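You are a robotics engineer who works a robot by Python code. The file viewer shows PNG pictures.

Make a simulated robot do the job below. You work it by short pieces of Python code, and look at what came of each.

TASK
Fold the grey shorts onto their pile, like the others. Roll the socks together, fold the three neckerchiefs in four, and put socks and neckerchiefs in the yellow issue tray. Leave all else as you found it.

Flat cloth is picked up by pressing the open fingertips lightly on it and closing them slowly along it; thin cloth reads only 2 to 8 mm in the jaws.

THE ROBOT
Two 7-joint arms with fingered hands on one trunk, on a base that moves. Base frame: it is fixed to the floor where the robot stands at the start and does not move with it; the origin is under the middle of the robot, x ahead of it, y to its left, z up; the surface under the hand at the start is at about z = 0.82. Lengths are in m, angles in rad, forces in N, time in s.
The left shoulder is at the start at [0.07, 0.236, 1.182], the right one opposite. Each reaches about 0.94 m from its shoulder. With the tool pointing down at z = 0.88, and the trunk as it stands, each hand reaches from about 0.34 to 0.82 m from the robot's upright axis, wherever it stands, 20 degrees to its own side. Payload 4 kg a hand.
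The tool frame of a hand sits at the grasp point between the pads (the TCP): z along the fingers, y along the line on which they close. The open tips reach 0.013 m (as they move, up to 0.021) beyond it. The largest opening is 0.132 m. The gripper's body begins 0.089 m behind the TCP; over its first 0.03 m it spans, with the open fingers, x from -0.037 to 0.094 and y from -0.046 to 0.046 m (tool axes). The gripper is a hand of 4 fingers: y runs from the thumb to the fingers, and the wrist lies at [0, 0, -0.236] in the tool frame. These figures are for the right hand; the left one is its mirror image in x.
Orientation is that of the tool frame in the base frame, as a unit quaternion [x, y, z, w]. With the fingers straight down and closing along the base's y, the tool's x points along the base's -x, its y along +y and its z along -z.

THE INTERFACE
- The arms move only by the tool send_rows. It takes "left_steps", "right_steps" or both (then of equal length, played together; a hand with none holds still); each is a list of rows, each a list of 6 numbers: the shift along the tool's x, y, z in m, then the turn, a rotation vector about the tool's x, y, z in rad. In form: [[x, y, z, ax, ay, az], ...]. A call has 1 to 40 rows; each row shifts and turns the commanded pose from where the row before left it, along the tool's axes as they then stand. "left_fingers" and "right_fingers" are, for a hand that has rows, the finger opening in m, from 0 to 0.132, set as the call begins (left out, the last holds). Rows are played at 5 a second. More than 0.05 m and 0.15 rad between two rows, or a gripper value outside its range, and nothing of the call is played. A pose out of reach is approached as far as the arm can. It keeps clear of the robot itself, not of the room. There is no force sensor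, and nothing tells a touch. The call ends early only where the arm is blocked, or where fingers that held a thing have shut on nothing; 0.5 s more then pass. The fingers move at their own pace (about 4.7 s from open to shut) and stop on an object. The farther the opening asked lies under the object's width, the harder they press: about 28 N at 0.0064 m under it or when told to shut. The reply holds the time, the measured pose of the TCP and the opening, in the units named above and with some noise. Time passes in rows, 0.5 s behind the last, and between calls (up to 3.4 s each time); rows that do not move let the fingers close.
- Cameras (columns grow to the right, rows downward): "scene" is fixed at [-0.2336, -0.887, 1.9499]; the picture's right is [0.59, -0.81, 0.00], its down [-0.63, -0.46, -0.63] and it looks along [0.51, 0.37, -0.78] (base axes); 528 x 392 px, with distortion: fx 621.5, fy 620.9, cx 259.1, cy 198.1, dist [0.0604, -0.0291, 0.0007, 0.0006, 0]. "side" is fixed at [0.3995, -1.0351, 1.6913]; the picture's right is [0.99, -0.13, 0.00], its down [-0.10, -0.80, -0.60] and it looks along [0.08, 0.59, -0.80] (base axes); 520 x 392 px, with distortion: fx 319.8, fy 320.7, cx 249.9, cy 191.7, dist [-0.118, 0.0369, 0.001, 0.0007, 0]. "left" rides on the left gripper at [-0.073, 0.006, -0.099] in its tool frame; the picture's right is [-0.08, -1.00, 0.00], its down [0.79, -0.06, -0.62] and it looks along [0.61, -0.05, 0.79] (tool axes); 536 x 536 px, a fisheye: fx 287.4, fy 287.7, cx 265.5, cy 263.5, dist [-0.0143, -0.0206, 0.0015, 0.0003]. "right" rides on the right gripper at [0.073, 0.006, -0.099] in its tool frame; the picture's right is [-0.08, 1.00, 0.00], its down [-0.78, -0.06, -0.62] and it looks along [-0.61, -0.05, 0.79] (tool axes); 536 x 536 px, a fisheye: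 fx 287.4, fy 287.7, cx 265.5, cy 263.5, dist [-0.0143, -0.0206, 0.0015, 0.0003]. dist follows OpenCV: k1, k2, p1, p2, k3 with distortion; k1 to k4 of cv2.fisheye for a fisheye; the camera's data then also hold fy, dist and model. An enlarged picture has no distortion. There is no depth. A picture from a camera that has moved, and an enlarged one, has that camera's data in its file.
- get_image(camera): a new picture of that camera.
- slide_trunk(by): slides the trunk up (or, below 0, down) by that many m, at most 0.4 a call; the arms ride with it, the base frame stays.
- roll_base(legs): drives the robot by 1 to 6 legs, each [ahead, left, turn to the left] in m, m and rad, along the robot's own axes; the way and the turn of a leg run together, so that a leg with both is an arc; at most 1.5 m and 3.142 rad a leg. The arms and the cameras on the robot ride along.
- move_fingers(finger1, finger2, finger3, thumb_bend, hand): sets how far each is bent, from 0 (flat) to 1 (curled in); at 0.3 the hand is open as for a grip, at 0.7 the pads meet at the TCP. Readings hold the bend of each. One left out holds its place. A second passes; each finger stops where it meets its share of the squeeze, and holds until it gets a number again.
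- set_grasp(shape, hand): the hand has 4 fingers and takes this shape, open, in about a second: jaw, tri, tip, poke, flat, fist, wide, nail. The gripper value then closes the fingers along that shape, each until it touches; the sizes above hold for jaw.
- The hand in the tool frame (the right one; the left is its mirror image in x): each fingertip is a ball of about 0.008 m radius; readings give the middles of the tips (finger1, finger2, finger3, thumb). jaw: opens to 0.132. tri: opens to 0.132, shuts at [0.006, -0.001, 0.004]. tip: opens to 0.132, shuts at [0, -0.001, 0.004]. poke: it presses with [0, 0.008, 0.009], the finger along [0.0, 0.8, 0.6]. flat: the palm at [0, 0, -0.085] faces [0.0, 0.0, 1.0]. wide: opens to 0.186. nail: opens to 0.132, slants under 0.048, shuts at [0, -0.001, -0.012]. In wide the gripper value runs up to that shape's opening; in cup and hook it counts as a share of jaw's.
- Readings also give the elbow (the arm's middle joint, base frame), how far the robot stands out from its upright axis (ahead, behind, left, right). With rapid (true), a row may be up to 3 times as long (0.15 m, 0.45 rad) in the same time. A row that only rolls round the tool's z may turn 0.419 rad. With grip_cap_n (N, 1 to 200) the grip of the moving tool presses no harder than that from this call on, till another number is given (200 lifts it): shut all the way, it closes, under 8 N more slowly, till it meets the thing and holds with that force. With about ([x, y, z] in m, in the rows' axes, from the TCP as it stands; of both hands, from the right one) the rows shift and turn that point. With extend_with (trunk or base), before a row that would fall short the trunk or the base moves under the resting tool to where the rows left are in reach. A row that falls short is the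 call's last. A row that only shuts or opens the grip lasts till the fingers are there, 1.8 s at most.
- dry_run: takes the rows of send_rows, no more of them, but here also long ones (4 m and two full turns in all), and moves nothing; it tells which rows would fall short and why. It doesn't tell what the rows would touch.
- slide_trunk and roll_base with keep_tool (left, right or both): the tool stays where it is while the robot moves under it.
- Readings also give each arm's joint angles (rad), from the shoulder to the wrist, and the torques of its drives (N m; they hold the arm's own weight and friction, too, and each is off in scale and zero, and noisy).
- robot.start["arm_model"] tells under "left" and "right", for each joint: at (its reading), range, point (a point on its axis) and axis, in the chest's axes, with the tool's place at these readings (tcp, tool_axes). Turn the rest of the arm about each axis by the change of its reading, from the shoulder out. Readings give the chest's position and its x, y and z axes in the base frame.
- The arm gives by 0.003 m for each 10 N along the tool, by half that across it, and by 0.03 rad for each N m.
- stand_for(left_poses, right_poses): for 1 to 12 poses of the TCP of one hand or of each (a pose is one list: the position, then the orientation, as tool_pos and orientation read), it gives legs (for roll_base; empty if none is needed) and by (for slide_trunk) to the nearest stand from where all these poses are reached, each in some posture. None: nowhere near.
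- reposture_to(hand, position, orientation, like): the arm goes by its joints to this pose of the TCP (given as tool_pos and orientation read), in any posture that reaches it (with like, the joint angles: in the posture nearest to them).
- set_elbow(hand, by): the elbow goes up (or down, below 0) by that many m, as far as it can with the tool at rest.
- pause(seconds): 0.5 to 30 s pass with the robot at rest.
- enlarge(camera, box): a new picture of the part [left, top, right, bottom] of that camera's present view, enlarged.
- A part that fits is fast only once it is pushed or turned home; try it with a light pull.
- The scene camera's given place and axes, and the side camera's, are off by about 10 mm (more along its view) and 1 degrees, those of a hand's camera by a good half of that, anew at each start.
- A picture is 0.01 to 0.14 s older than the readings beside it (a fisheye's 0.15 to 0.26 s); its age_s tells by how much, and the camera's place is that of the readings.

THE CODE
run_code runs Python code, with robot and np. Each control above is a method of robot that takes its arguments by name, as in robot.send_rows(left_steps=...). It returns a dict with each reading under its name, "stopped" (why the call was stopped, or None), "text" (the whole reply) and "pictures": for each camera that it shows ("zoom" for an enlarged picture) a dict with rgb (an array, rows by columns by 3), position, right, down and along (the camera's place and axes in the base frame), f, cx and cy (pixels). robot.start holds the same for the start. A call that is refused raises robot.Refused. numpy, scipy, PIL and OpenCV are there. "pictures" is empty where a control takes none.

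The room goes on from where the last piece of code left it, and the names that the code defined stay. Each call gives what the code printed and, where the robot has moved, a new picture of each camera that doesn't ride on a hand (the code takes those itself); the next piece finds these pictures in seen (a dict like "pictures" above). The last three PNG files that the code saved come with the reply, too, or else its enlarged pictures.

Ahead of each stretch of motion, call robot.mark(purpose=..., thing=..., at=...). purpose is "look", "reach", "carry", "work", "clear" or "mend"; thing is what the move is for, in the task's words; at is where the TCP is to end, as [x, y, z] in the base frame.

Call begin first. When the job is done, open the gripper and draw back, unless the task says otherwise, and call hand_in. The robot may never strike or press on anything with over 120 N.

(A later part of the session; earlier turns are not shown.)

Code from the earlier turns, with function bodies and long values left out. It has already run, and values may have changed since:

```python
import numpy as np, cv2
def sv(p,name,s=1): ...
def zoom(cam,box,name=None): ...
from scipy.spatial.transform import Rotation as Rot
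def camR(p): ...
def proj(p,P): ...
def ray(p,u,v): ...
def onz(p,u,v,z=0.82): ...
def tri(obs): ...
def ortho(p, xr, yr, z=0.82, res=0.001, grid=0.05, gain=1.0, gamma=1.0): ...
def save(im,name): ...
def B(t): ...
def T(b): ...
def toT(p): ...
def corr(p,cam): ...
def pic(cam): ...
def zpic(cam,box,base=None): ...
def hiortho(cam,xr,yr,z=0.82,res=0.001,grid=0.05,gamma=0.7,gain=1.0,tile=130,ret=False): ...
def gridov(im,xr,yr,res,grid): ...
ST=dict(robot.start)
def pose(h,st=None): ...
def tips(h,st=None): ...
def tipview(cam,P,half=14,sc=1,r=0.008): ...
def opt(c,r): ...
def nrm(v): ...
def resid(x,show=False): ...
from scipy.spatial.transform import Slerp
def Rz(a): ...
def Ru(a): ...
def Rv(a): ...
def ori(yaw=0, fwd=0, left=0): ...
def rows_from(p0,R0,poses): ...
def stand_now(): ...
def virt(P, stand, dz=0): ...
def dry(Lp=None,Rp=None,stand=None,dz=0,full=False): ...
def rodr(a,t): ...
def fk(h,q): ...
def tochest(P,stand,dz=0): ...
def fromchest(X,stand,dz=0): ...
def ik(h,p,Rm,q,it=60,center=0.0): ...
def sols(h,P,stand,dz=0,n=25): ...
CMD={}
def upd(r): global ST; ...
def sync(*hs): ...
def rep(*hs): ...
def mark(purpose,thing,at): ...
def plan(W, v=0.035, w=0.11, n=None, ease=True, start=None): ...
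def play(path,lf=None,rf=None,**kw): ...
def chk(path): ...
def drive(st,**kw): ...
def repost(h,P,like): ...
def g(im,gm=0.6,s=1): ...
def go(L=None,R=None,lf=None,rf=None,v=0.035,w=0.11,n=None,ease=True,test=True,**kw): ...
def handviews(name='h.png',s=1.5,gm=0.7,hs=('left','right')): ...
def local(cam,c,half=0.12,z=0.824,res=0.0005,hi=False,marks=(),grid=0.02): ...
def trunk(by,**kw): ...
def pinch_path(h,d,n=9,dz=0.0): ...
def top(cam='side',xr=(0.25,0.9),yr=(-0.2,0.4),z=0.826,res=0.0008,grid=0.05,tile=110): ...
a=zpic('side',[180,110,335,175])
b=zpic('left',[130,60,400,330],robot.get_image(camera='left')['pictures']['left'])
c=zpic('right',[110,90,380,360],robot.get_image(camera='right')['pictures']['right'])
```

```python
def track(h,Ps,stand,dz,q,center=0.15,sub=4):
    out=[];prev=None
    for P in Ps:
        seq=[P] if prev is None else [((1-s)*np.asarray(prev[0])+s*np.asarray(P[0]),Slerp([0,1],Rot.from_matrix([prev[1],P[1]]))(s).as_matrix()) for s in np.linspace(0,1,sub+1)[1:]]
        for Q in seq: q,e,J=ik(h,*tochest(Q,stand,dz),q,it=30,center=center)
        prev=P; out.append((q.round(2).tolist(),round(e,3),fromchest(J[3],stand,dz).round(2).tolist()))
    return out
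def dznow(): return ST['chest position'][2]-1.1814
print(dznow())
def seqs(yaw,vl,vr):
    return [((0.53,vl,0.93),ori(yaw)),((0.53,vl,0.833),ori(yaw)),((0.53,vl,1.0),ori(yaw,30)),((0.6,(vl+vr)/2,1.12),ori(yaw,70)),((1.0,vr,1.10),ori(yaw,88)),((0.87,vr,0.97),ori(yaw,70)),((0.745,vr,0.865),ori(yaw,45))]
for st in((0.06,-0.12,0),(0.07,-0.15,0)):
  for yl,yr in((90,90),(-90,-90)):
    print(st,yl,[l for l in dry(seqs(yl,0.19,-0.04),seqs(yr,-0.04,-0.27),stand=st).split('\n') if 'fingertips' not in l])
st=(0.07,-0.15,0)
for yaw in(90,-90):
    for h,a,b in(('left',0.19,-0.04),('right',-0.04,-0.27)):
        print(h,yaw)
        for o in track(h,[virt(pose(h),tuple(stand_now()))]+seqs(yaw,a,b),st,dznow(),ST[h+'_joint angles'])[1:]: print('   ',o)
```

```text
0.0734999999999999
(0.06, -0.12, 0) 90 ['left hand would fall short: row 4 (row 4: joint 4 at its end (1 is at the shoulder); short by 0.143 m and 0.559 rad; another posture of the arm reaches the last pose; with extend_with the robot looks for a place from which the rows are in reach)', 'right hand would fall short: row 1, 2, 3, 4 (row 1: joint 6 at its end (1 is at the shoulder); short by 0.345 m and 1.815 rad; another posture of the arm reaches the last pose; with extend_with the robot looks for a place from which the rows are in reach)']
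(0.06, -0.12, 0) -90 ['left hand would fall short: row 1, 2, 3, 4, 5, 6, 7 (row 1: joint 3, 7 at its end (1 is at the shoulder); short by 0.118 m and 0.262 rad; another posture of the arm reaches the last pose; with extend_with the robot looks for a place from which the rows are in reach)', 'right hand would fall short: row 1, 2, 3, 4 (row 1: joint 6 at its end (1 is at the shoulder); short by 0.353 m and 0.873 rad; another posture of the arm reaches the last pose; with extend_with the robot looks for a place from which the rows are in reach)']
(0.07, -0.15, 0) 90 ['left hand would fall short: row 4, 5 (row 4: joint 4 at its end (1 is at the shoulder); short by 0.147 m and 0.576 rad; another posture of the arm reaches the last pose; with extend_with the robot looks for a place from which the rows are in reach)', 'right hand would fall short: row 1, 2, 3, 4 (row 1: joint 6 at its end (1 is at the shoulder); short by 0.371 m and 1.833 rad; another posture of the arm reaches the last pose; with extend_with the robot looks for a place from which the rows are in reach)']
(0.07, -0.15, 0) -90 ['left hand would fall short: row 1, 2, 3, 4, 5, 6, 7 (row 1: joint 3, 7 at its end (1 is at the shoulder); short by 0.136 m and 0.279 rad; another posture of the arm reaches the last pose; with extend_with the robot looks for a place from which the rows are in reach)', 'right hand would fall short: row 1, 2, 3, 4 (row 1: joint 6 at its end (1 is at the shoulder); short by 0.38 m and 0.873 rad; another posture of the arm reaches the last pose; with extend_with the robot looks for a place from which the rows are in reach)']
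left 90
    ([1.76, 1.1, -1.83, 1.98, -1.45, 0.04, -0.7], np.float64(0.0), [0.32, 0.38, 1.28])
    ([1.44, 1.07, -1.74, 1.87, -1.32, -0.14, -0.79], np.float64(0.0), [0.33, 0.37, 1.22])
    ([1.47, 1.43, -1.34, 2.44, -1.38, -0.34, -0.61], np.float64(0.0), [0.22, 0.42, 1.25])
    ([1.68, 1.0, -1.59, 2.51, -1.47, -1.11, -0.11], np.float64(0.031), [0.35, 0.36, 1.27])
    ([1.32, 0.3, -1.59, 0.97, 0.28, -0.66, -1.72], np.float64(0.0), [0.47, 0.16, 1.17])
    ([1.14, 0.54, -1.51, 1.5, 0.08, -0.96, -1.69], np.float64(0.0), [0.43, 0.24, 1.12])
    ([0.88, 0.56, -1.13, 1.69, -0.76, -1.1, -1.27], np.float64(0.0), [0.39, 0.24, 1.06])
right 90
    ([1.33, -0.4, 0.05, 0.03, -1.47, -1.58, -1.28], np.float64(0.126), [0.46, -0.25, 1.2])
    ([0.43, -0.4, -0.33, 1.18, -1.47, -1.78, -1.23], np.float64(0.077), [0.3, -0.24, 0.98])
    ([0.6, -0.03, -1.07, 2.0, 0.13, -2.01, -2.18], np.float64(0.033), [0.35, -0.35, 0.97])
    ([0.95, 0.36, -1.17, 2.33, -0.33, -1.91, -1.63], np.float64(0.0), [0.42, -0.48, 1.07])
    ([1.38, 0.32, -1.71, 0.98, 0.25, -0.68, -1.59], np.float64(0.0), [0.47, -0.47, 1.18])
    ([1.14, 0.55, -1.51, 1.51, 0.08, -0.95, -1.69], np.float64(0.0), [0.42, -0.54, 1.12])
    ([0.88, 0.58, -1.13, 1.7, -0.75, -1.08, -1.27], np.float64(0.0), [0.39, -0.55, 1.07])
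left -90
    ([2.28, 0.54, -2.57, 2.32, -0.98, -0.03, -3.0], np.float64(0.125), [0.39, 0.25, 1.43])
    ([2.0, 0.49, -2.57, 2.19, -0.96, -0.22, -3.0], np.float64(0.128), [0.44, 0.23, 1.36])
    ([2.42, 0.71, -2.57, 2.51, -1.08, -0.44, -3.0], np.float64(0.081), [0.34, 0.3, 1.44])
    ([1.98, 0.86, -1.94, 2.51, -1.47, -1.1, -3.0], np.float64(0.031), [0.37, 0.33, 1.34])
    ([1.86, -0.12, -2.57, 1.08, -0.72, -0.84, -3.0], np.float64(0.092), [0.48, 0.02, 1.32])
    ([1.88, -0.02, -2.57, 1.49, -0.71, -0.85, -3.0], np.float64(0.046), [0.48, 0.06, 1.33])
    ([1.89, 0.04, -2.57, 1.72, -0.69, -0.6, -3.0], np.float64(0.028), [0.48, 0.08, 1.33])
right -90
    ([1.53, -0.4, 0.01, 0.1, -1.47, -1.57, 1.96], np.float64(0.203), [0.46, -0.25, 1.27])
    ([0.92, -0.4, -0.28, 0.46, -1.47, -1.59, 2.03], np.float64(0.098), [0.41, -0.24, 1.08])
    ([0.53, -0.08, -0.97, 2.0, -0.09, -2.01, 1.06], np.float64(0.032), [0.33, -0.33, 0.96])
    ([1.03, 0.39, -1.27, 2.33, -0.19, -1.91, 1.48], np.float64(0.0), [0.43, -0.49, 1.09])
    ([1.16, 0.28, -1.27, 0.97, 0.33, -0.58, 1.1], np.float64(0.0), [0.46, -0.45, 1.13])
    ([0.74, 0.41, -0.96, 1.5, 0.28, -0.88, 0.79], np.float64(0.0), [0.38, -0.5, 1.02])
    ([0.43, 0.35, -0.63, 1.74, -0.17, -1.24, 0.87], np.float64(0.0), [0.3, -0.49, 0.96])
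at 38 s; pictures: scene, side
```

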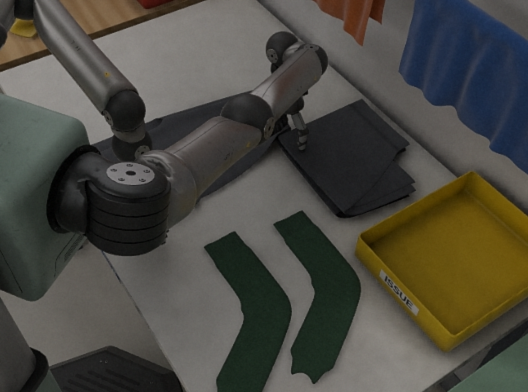

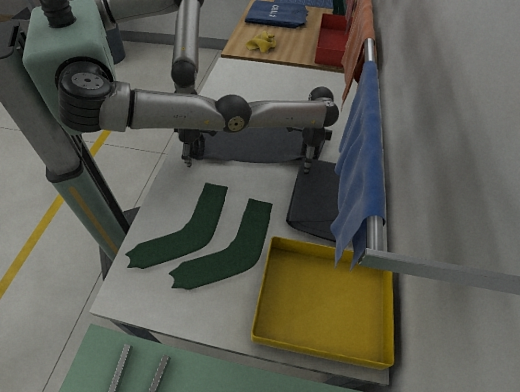

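```python
HL=((0.535,0.175,0.92),ori(94)); HR=((0.52,-0.035,0.92),ori(94))
for via in [ori(10,15,15),ori(10,25,25),ori(20,35,10),ori(0,0,30)]:
    Lw=[((0.362,-0.118,0.89),ori(0,0,-4)),((0.44,0.03,0.93),ori(45)),HL]
    Rw=[((0.76,-0.042,0.895),ori(0,5,0)),((0.70,-0.04,0.93),via),HR]
    print(chk(plan({'left':Lw,'right':Rw})))
for o in sols('right',HR,tuple(stand_now()),dznow(),n=20): print(o)
```

```text
['right hand would fall short: row 15, 16, 17, 18, 19, 20, 21, 22, 23, 24 (row 15: joint 6 at its end (1 is at the shoulder); short by 0.01 m and 0.087 rad; another posture of the arm reaches the last pose; with extend_with the robot looks for a place from which the rows are in reach)']
['right hand would fall short: row 18, 19, 20, 21, 22, 23, 24, 25, 26 (row 18: joint 6 at its end (1 is at the shoulder); short by 0.009 m and 0.087 rad; another posture of the arm reaches the last pose; with extend_with the robot looks for a place from which the rows are in reach)']
['right hand would fall short: row 19, 20, 21, 22, 23, 24, 25 (row 19: joint 6 at its end (1 is at the shoulder); short by 0.013 m and 0.105 rad; another posture of the arm reaches the last pose; with extend_with the robot looks for a place from which the rows are in reach)']
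["right hand would fall short: row 11, 12, 13, 14, 15, 16, 17, 18, 19, 20, 21, 22, 23, 24, 25, 26 (row 11: the arm would meet the robot's body; short by 0.006 m and 0.052 rad; another posture of the arm reaches the last pose; with extend_with the robot looks for a place from which the rows are in reach)"]
(array([ 1.8171,  0.4905, -1.9543,  1.9137, -1.2476,  0.1199,  0.3493]), np.float64(0.21849210841953304), array([ 0.5814, -0.2986,  1.3187]))
at 38 s; pictures: scene, side
```

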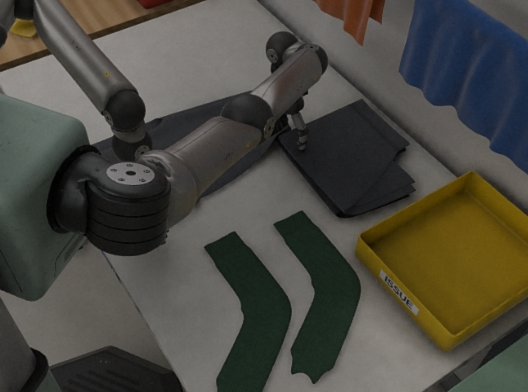

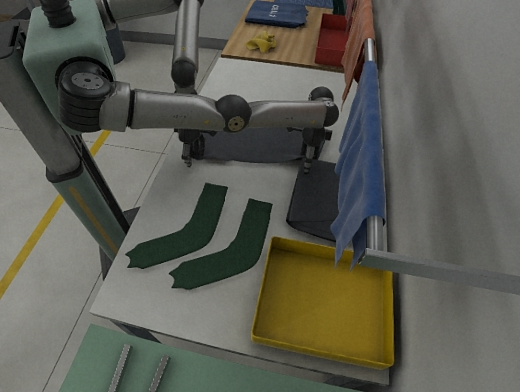

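```python
s=tuple(stand_now()); dz=dznow()
def jpath(h,qa,qb,n=9):
    s=tuple(stand_now()); dz=dznow(); tr=[]
    for t in np.linspace(0,1,n):
        x,Rx,P,A=fk(h,qa+(qb-qa)*t); tr.append(np.r_[fromchest(x,s,dz),fromchest(P[5],s,dz),fromchest(P[3],s,dz)])
    return np.array(tr).round(2)
P1=((0.745,-0.042,0.92),ori(0,10,0))
qa,e,_=ik('right',*tochest(P1,s,dz),ST['right_joint angles']); print(qa,e)
qb=np.array([1.8171,0.4905,-1.9543,1.9137,-1.2476,0.1199,0.3493])
print(jpath('right',qa,qb))
Lw=[((0.362,-0.116,0.895),ori(0,0,-4)),((0.44,0.03,0.93),ori(45)),HL]
Rw=[((0.758,-0.042,0.89),ori(0,3,-6)),((0.75,-0.042,0.91),ori(0,7,-3)),P1]
print(chk(plan({'left':Lw,'right':Rw})))
```

```text
[ 0.6795 -0.0657  0.1739  1.4282 -0.593  -2.0071 -0.5591] 4.875813005189662e-05
[[ 0.75 -0.04  0.92  0.7  -0.04  1.15  0.44 -0.21  1.  ]
 [ 0.78  0.06  1.05  0.65  0.01  1.24  0.47 -0.2   1.04]
 [ 0.75  0.16  1.16  0.59  0.05  1.29  0.5  -0.2   1.08]
 [ 0.67  0.24  1.22  0.52  0.08  1.31  0.53 -0.21  1.12]
 [ 0.58  0.28  1.21  0.48  0.09  1.29  0.55 -0.21  1.16]
 [ 0.51  0.27  1.14  0.46  0.08  1.26  0.56 -0.23  1.2 ]
 [ 0.49  0.21  1.04  0.46  0.06  1.22  0.57 -0.25  1.24]
 [ 0.5   0.1   0.96  0.48  0.02  1.18  0.58 -0.27  1.28]
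 [ 0.52 -0.03  0.92  0.52 -0.04  1.16  0.58 -0.3   1.32]]
['every row is in reach']
at 38 s; pictures: scene, side
```

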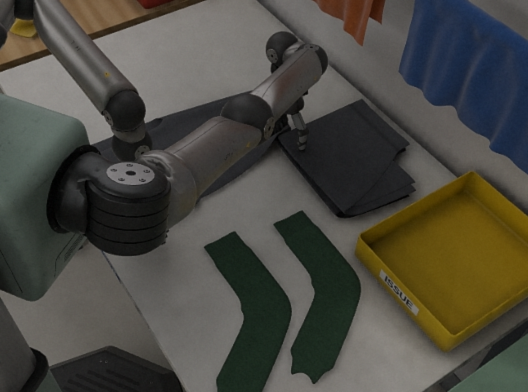

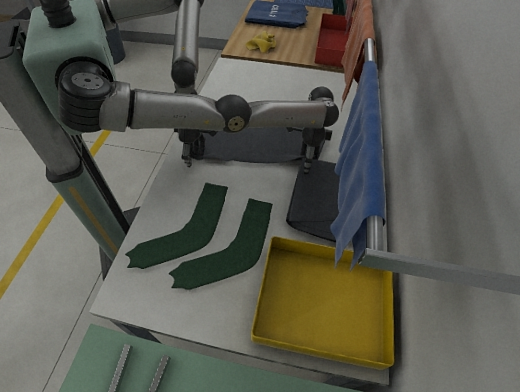

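```python
def chkv(W,stand=None,dz=0,start=None,**kw):
    stand=stand or tuple(stand_now())
    path=plan({h:[virt(P,stand,dz) for P in W[h]] for h in W},**kw); return chk(path)
for dz in(0.075,0.11):
    HL=((0.535,0.175,0.875),ori(94)); HR=((0.52,-0.035,0.875),ori(94))
    Lw=[((0.44,0.03,0.92),ori(45)),HL,((0.535,0.175,0.834),ori(94)),((0.535,0.175,0.93),ori(94,20)),((0.56,0.15,1.12),ori(110,50,15))]
    Rw=[((0.64,-0.04,0.915),ori(45,15,0)),HR,((0.52,-0.035,0.834),ori(94)),((0.52,-0.035,0.93),ori(94,20)),((0.62,-0.05,1.12),ori(110,50,15))]
    print(dz,chkv({'left':Lw,'right':Rw},dz=dz))
    for o in track('right',[((0.764,-0.041,0.855+dz),pose('right')[1])]+Rw,s,dznow()+dz,ST['right_joint angles'],center=0.05): print('   ',o)
```

```text
0.075 ['right hand would fall short: row 23 (row 23: joint 6 at its end (1 is at the shoulder); short by 0.031 m and 0.087 rad; the last pose is in reach with the trunk moved by -0.05 m; with extend_with the robot looks for a place from which the rows are in reach)']
    ([1.18, 0.1, -0.07, 0.3, -1.27, -1.65, 0.22], np.float64(0.0), [0.54, -0.2, 1.23])
    ([0.32, -0.05, -0.06, 1.74, -0.58, -1.91, -1.16], np.float64(0.0), [0.35, -0.27, 1.01])
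    ([0.15, -0.05, -0.26, 1.85, -0.03, -2.01, -2.33], np.float64(0.0), [0.3, -0.29, 0.99])
    ([0.11, -0.09, -0.19, 1.77, -0.19, -1.9, -2.24], np.float64(0.0), [0.28, -0.29, 0.99])
    ([0.18, 0.15, -0.51, 2.07, -0.23, -2.0, -1.91], np.float64(0.0), [0.34, -0.34, 0.99])
    ([0.52, 0.51, -0.66, 2.33, -0.14, -1.95, -2.0], np.float64(0.0), [0.48, -0.39, 1.07])
0.11 ['every row is in reach']
    ([1.18, 0.1, -0.07, 0.3, -1.27, -1.65, 0.22], np.float64(0.0), [0.54, -0.2, 1.26])
    ([0.3, -0.03, -0.05, 1.67, -0.71, -1.82, -1.03], np.float64(0.0), [0.35, -0.28, 1.04])
    ([0.11, -0.19, -0.04, 1.76, -0.54, -1.94, -2.04], np.float64(0.0), [0.27, -0.26, 1.03])
    ([0.1, -0.12, -0.1, 1.68, -0.47, -1.82, -2.05], np.float64(0.0), [0.27, -0.28, 1.02])
    ([0.13, 0.13, -0.47, 2.0, -0.39, -1.91, -1.79], np.float64(0.0), [0.32, -0.34, 1.02])
    ([0.39, 0.44, -0.55, 2.3, -0.45, -1.88, -1.79], np.float64(0.0), [0.44, -0.39, 1.08])
at 38 s; pictures: scene, side
```

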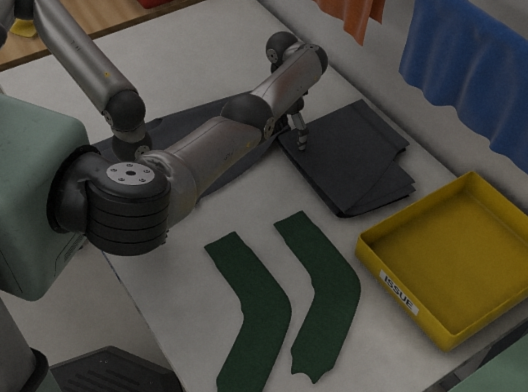

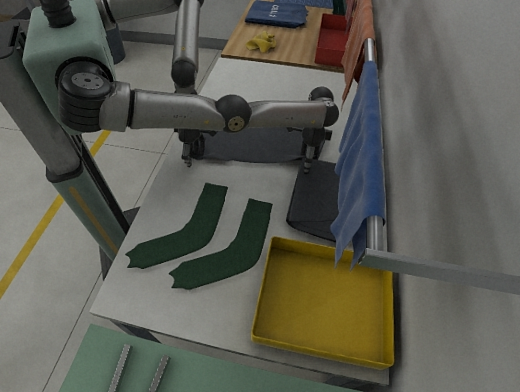

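```python
mark('reach','grey shorts',(0.52,-0.035,0.84))
Lw=[((0.362,-0.114,0.885),ori(3,0,-4)),((0.45,0.03,0.93),ori(45))]
Rw=[((0.757,-0.043,0.888),ori(0,6,-6)),((0.69,-0.04,0.92),ori(35,38,0))]
r=go(Lw,Rw,lf=0.06,rf=0.06); rep()
r=upd(robot.set_elbow(hand='right',by=0.25)); rep()
save(np.hstack([top('side'),top('scene')]),'a.png')
```

```text
left p [0.4491 0.0298 0.9294] dev [-0.9 -0.2 -0.6] rot [ 0.002 -0.006  0.   ] w 0.059 q [ 1.83  0.09 -1.92  1.76 -1.21  0.19 -1.29] elb [0.26 0.23 1.34]
right p [ 0.6904 -0.0398  0.9203] dev [0.4 0.2 0.3] rot [ 0.003  0.002 -0.005] w 0.0599 q [ 0.41  0.06 -0.12  1.84 -1.15 -1.9  -0.42] elb [ 0.39 -0.28  0.95]
left p [0.4492 0.0299 0.9291] dev [-0.8 -0.1 -0.9] rot [ 0.003 -0.005  0.   ] w 0.059 q [ 1.84  0.09 -1.92  1.76 -1.19  0.2  -1.28] elb [0.26 0.22 1.34]
right p [ 0.6909 -0.04    0.92  ] dev [ 0.9  0.  -0. ] rot [-0.     0.004  0.   ] w 0.0599 q [ 0.86  0.58 -1.29  1.83  1.19 -1.92 -1.68] elb [ 0.53 -0.36  1.06]
at 45 s; pictures: scene, side, a.png
```

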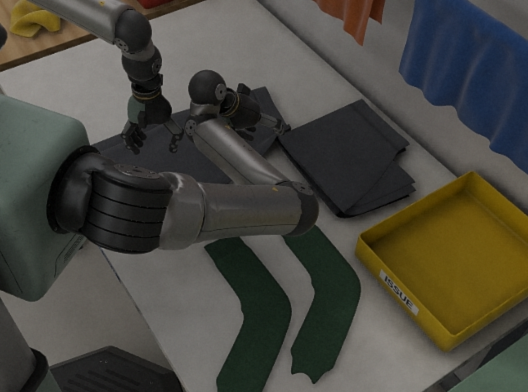

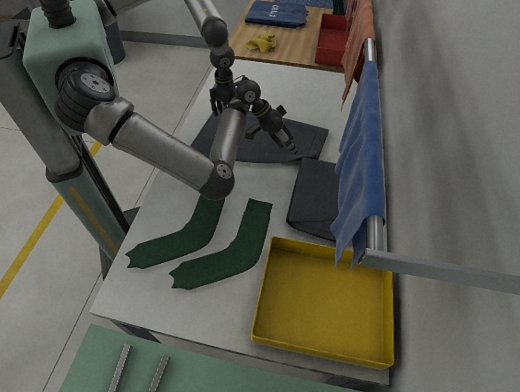

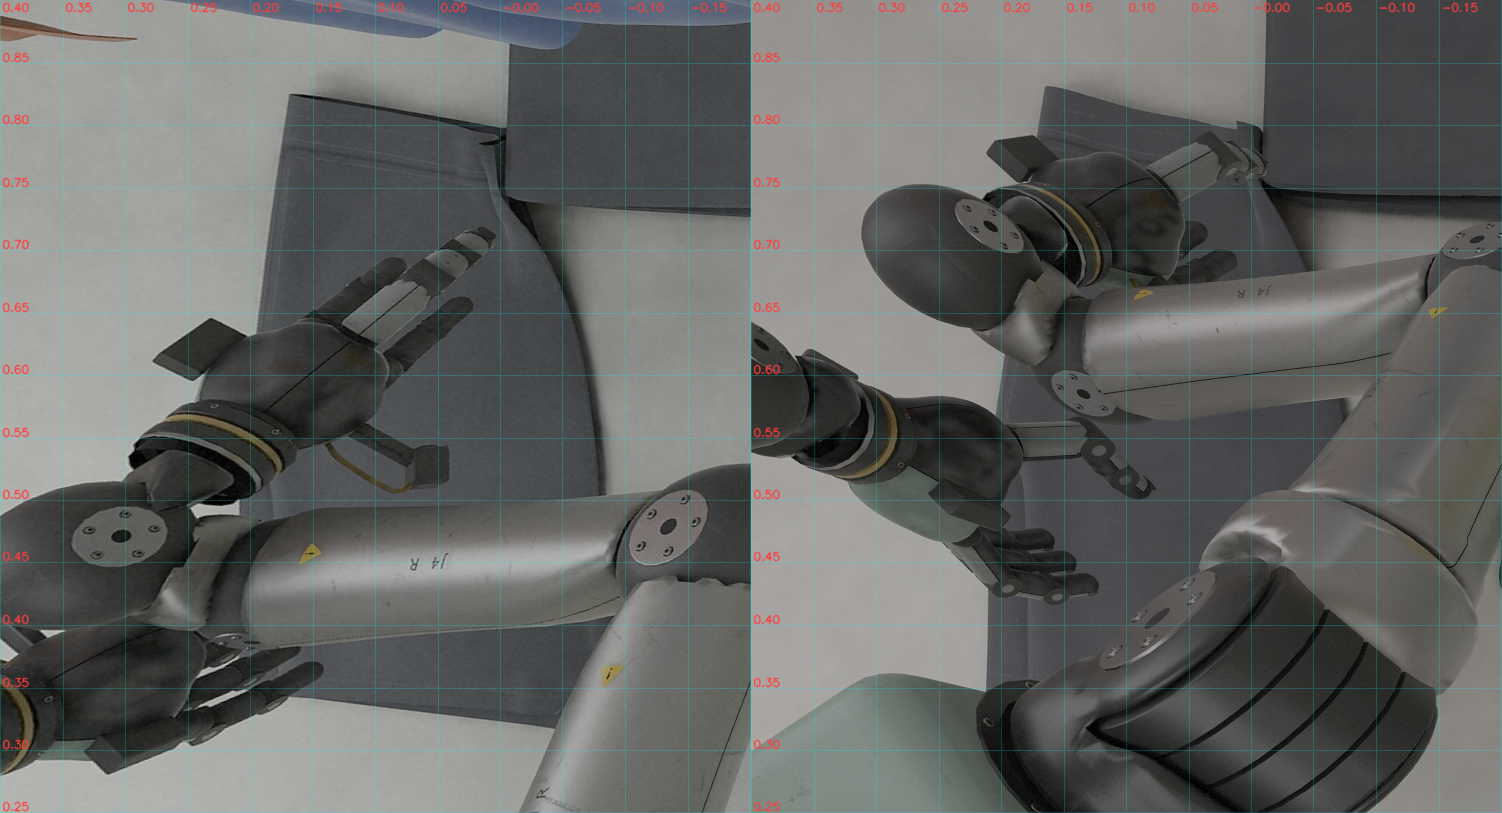

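```python
HL=((0.54,0.165,0.875),ori(83)); HR=((0.515,-0.04,0.875),ori(83))
for dz in(0.08,0.11,0.14):
    Lw=[(CMD['left'][0],CMD['left'][1]),HL,((0.54,0.165,0.834),ori(83)),((0.54,0.165,0.93),ori(83,20)),((0.56,0.15,1.12),ori(105,50,15))]
    Rw=[(CMD['right'][0],CMD['right'][1]),HR,((0.515,-0.04,0.834),ori(83)),((0.515,-0.04,0.93),ori(83,20)),((0.62,-0.05,1.12),ori(105,50,15))]
    print(dz,chkv({'left':Lw,'right':Rw},dz=dz))
```

```text
0.08 ['right hand would fall short: row 20 (row 20: joint 6 at its end (1 is at the shoulder); short by 0.032 m and 0.087 rad; another posture of the arm reaches the last pose; with extend_with the robot looks for a place from which the rows are in reach)']
0.11 ['every row is in reach']
0.14 ['every row is in reach']
at 45 s; pictures: scene, side
```

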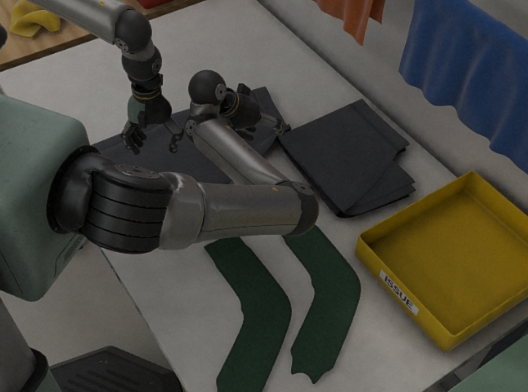

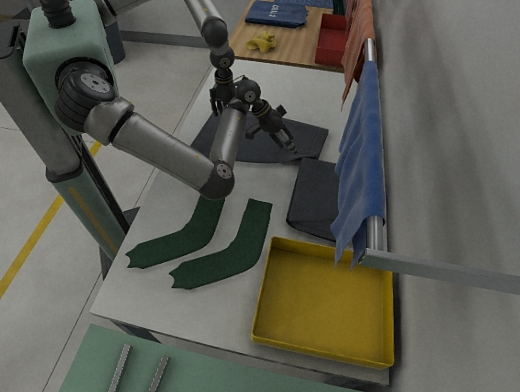

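```python
trunk(0.11,keep_tool='both'); rep(); sync()
r=go([((0.50,0.11,0.915),ori(68)),((0.545,0.168,0.88),ori(83))],[((0.59,-0.04,0.91),ori(62,16,0)),((0.52,-0.04,0.88),ori(83))]); rep()
handviews()
save(np.hstack([top('side'),top('scene')]),'a.png')
save(np.hstack([top('left'),top('right')]),'b.png')
```

```text
left p [0.449  0.0299 0.9289] dev [-1.  -0.1 -1.1] rot [-0.001 -0.003  0.   ] w 0.059 q [ 1.65  0.02 -2.07  1.64 -1.07  0.04 -1.35] elb [0.28 0.21 1.38]
right p [ 0.6907 -0.0403  0.9195] dev [ 0.7 -0.3 -0.5] rot [-0.     0.006 -0.002] w 0.0599 q [ 0.51  0.38 -1.    1.61  1.25 -1.53 -1.92] elb [ 0.45 -0.34  1.08]
left p [0.5454 0.1691 0.8808] dev [0.4 1.1 0.8] rot [-0.002  0.004  0.002] w 0.059 q [ 1.48 -0.03 -2.13  0.91 -1.07  0.25 -1.25] elb [0.29 0.2  1.32]
right p [ 0.5195 -0.0395  0.8804] dev [-0.5  0.5  0.4] rot [-0.001 -0.004  0.002] w 0.0599 q [ 0.22  0.17 -0.58  1.78  0.71 -1.96 -2.54] elb [ 0.35 -0.33  1.03]
at 50 s; pictures: scene, side, h.png, a.png, b.png
```

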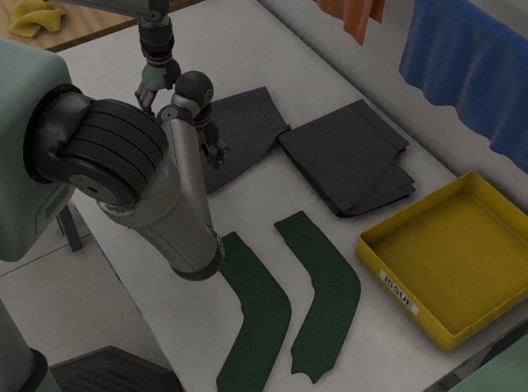

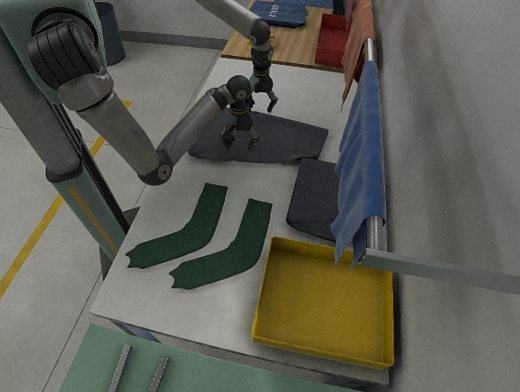

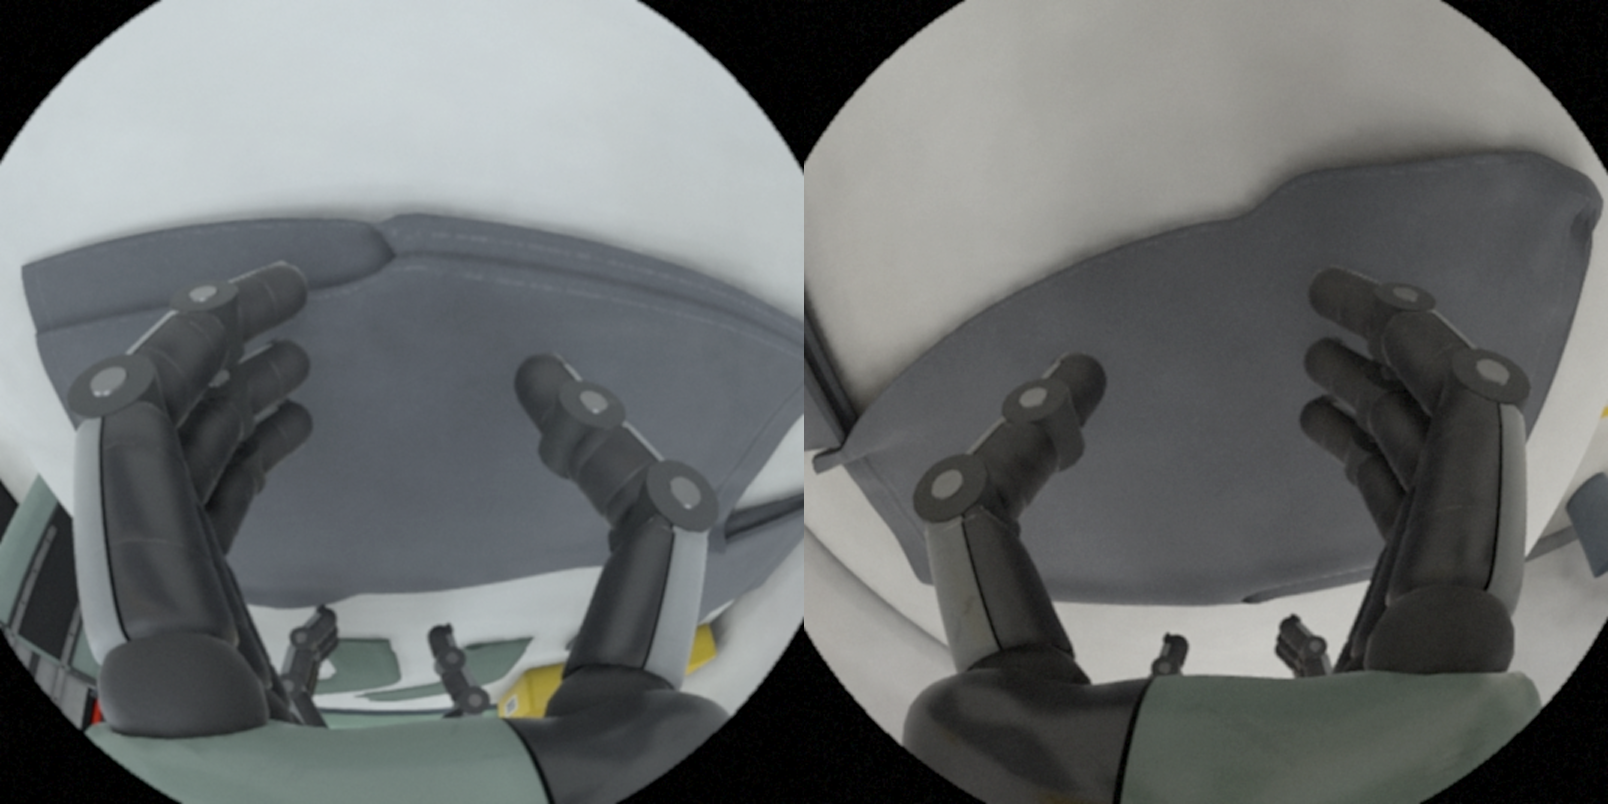

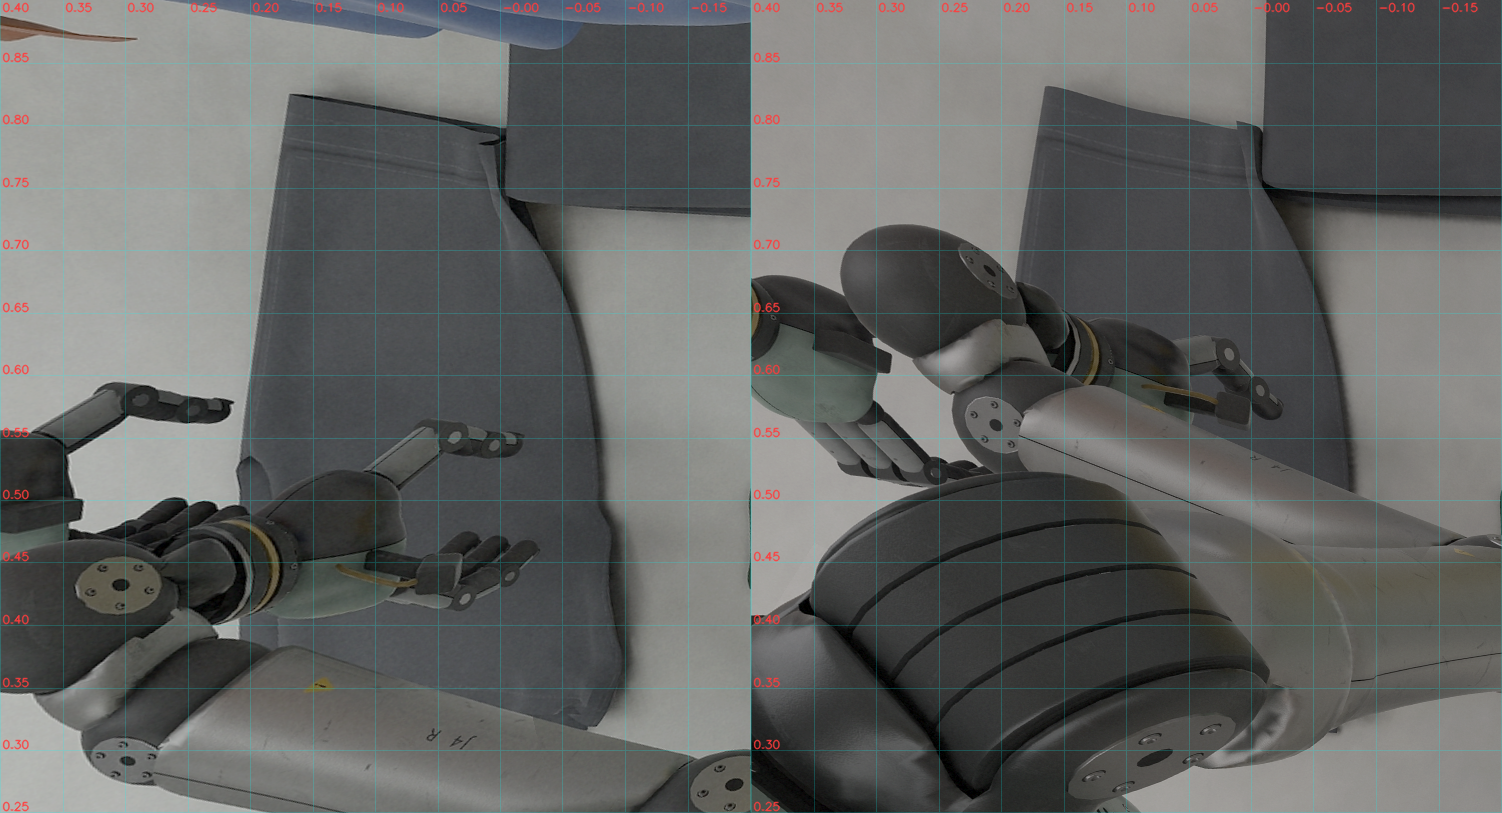

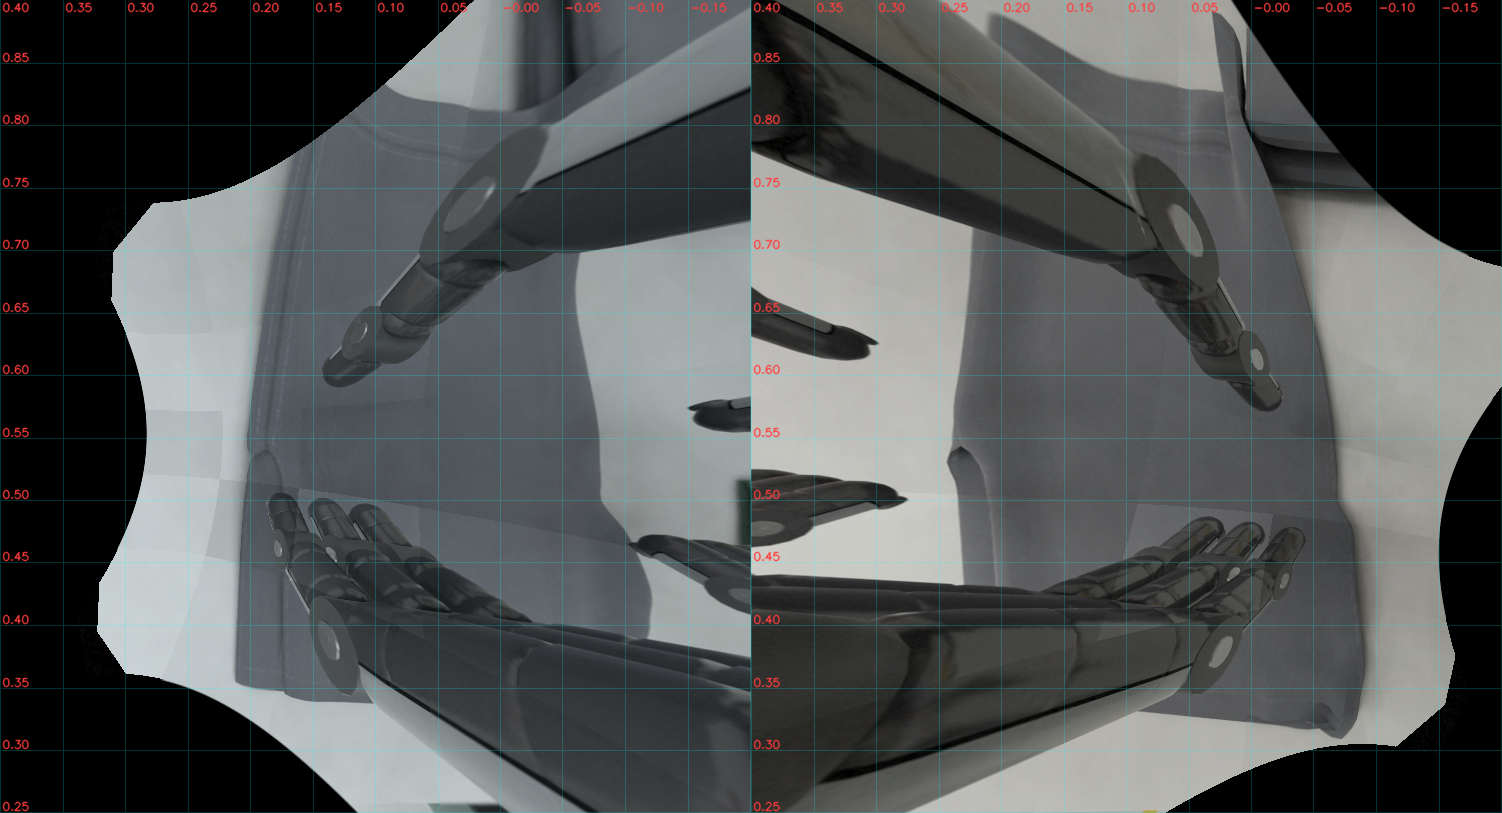

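```python
mark('reach','grey shorts',(0.535,-0.033,0.836))
r=go([((0.559,0.166,0.856),ori(83)),((0.559,0.166,0.835),ori(83))],[((0.535,-0.033,0.856),ori(83)),((0.535,-0.033,0.835),ori(83))],v=0.012); rep()
for h in('left','right'): print(h,ST[h+'_fingertips'],ST[h+'_joint torques'])
r=play({'left':pinch_path('left',(0,0,0),n=10),'right':pinch_path('right',(0,0,0),n=10)},lf=0.0,rf=0.0); rep()
for h in('left','right'): print(h,ST[h+'_fingertips'],ST[h+'_bend'])
handviews()
save(g(zpic('side',[180,105,335,175])['rgb'],0.55,2.6),'a.png')
```

```text
left p [0.5595 0.1663 0.8369] dev [0.5 0.3 1.9] rot [-0.002  0.004  0.002] w 0.0592 q [ 1.36 -0.18 -2.23  0.61 -1.01  0.36 -1.33] elb [0.3  0.15 1.28]
right p [ 0.5349 -0.0321  0.8403] dev [-0.1  0.9  5.3] rot [0.006 0.001 0.001] w 0.0601 q [ 0.19  0.07 -0.46  1.64  0.62 -1.82 -2.58] elb [ 0.33 -0.31  1.03]
left [[-0.0233, 0.0376, 0.0052], [-0.0006, 0.0377, 0.005], [0.023, 0.0385, 0.0051], [0.0, -0.0392, 0.0038]] [20.63, -1.28, 3.52, -4.98, -0.04, 0.12, -0.26]
right [[0.0229, 0.0381, 0.0046], [0.0003, 0.0385, 0.0052], [-0.0233, 0.0383, 0.0042], [0.0, -0.0404, 0.0036]] [9.53, -2.22, 0.89, 4.38, -0.23, 0.5, 0.12]
left p [0.5602 0.1654 0.8372] dev [ 1.2 -0.6  2.2] rot [-0.002  0.004 -0.   ] w 0.0031 q [ 1.36 -0.18 -2.23  0.61 -1.01  0.36 -1.33] elb [0.3  0.15 1.28]
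right p [ 0.5357 -0.0312  0.8399] dev [0.7 1.8 4.9] rot [ 0.006 -0.005  0.002] w 0.0059 q [ 0.19  0.07 -0.47  1.64  0.62 -1.82 -2.58] elb [ 0.33 -0.31  1.03]
left [[-0.0229, -0.0009, 0.0053], [0.0001, 0.0058, 0.0057], [0.0232, -0.0009, 0.003], [-0.0007, -0.0173, 0.0031]] [0.73, 0.71, 0.73, 0.65]
right [[0.0232, 0.0015, 0.0048], [0.0003, 0.0102, 0.0054], [-0.023, 0.0056, 0.0039], [0.0007, -0.0136, 0.0024]] [0.73, 0.69, 0.71, 0.66]
at 58 s; pictures: scene, side, h.png, a.png
```

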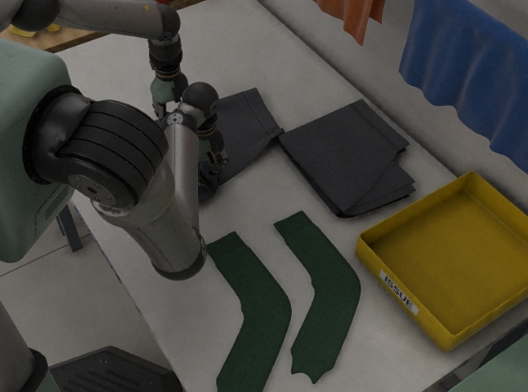

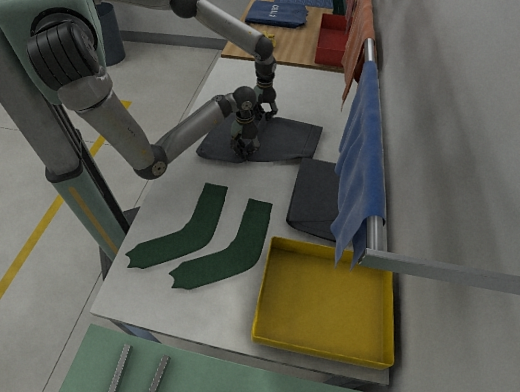

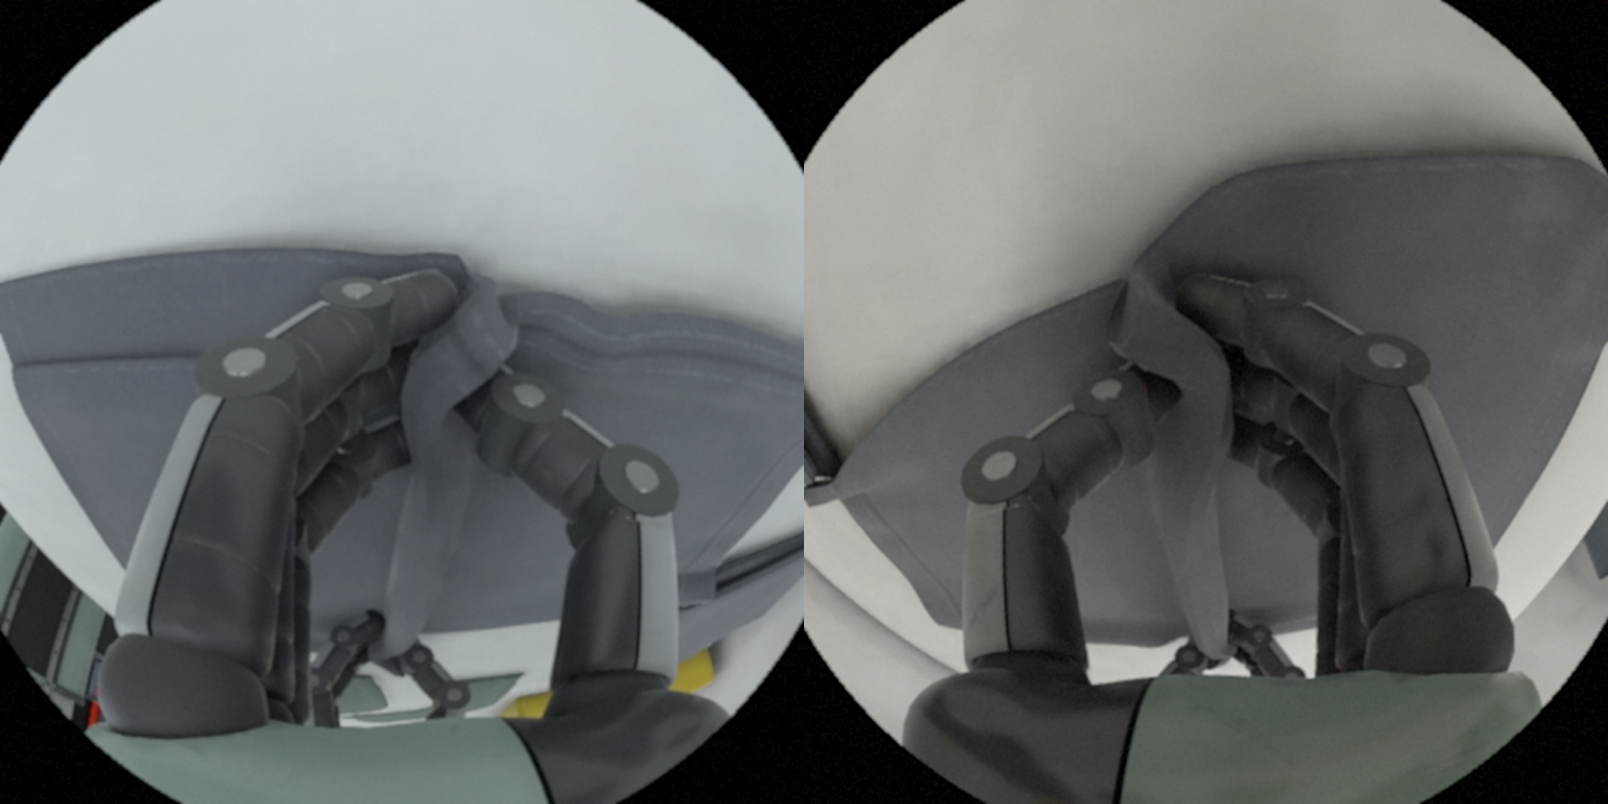

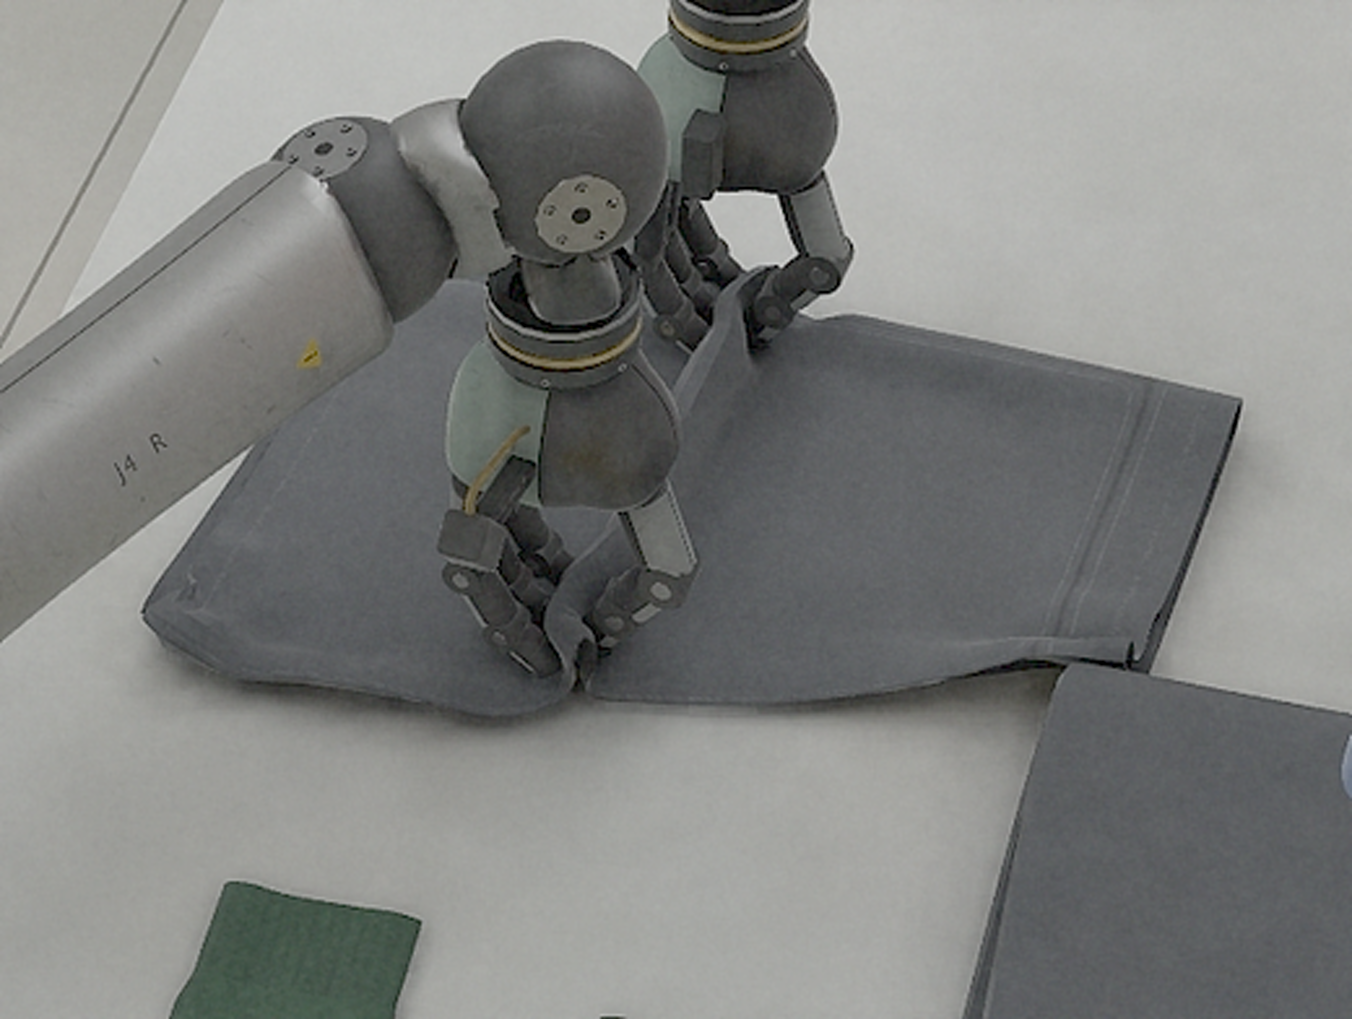

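```python
def pair(c,ang,pitch,half=0.1003,left=0):
    # two hands side by side, facing direction ang (deg from +u), fingers below, thumb above when pitched
    M=Rz(ang); c=np.asarray(c,float); Rm=M@ori(90,pitch,left)
    return (c+M@[0,half,0],Rm),(c-M@[0,half,0],Rm)
def pairs(lst,**kw):
    o=[pair(*a,**kw) for a in lst]; return [a[0] for a in o],[a[1] for a in o]
mark('work','grey shorts',(0.58,0.0,1.12))
Lw,Rw=pairs([((0.547,0.0665,0.88),-7,6),((0.55,0.07,0.97),-4,24),((0.575,0.10,1.125),18,55)])
print(chk(plan({'left':Lw,'right':Rw})))
r=go(Lw[:2],Rw[:2],v=0.028); rep()
handviews()
save(g(zpic('side',[180,85,335,175])['rgb'],0.55,2.4),'a.png')
```

```text
['every row is in reach']
left p [0.5571 0.1694 0.9697] dev [ 0.1 -0.7 -0.3] rot [ 0.003  0.004 -0.001] w 0.0027 q [ 1.6   0.38 -1.95  1.57 -0.84 -0.18 -1.08] elb [0.2  0.31 1.36]
right p [ 0.5425 -0.0295  0.9701] dev [-0.6  0.5  0.1] rot [-0.002 -0.005  0.004] w 0.0056 q [ 0.48  0.43 -0.99  2.02  0.5  -2.   -2.03] elb [ 0.45 -0.36  1.08]
at 60 s; pictures: scene, side, h.png, a.png
```

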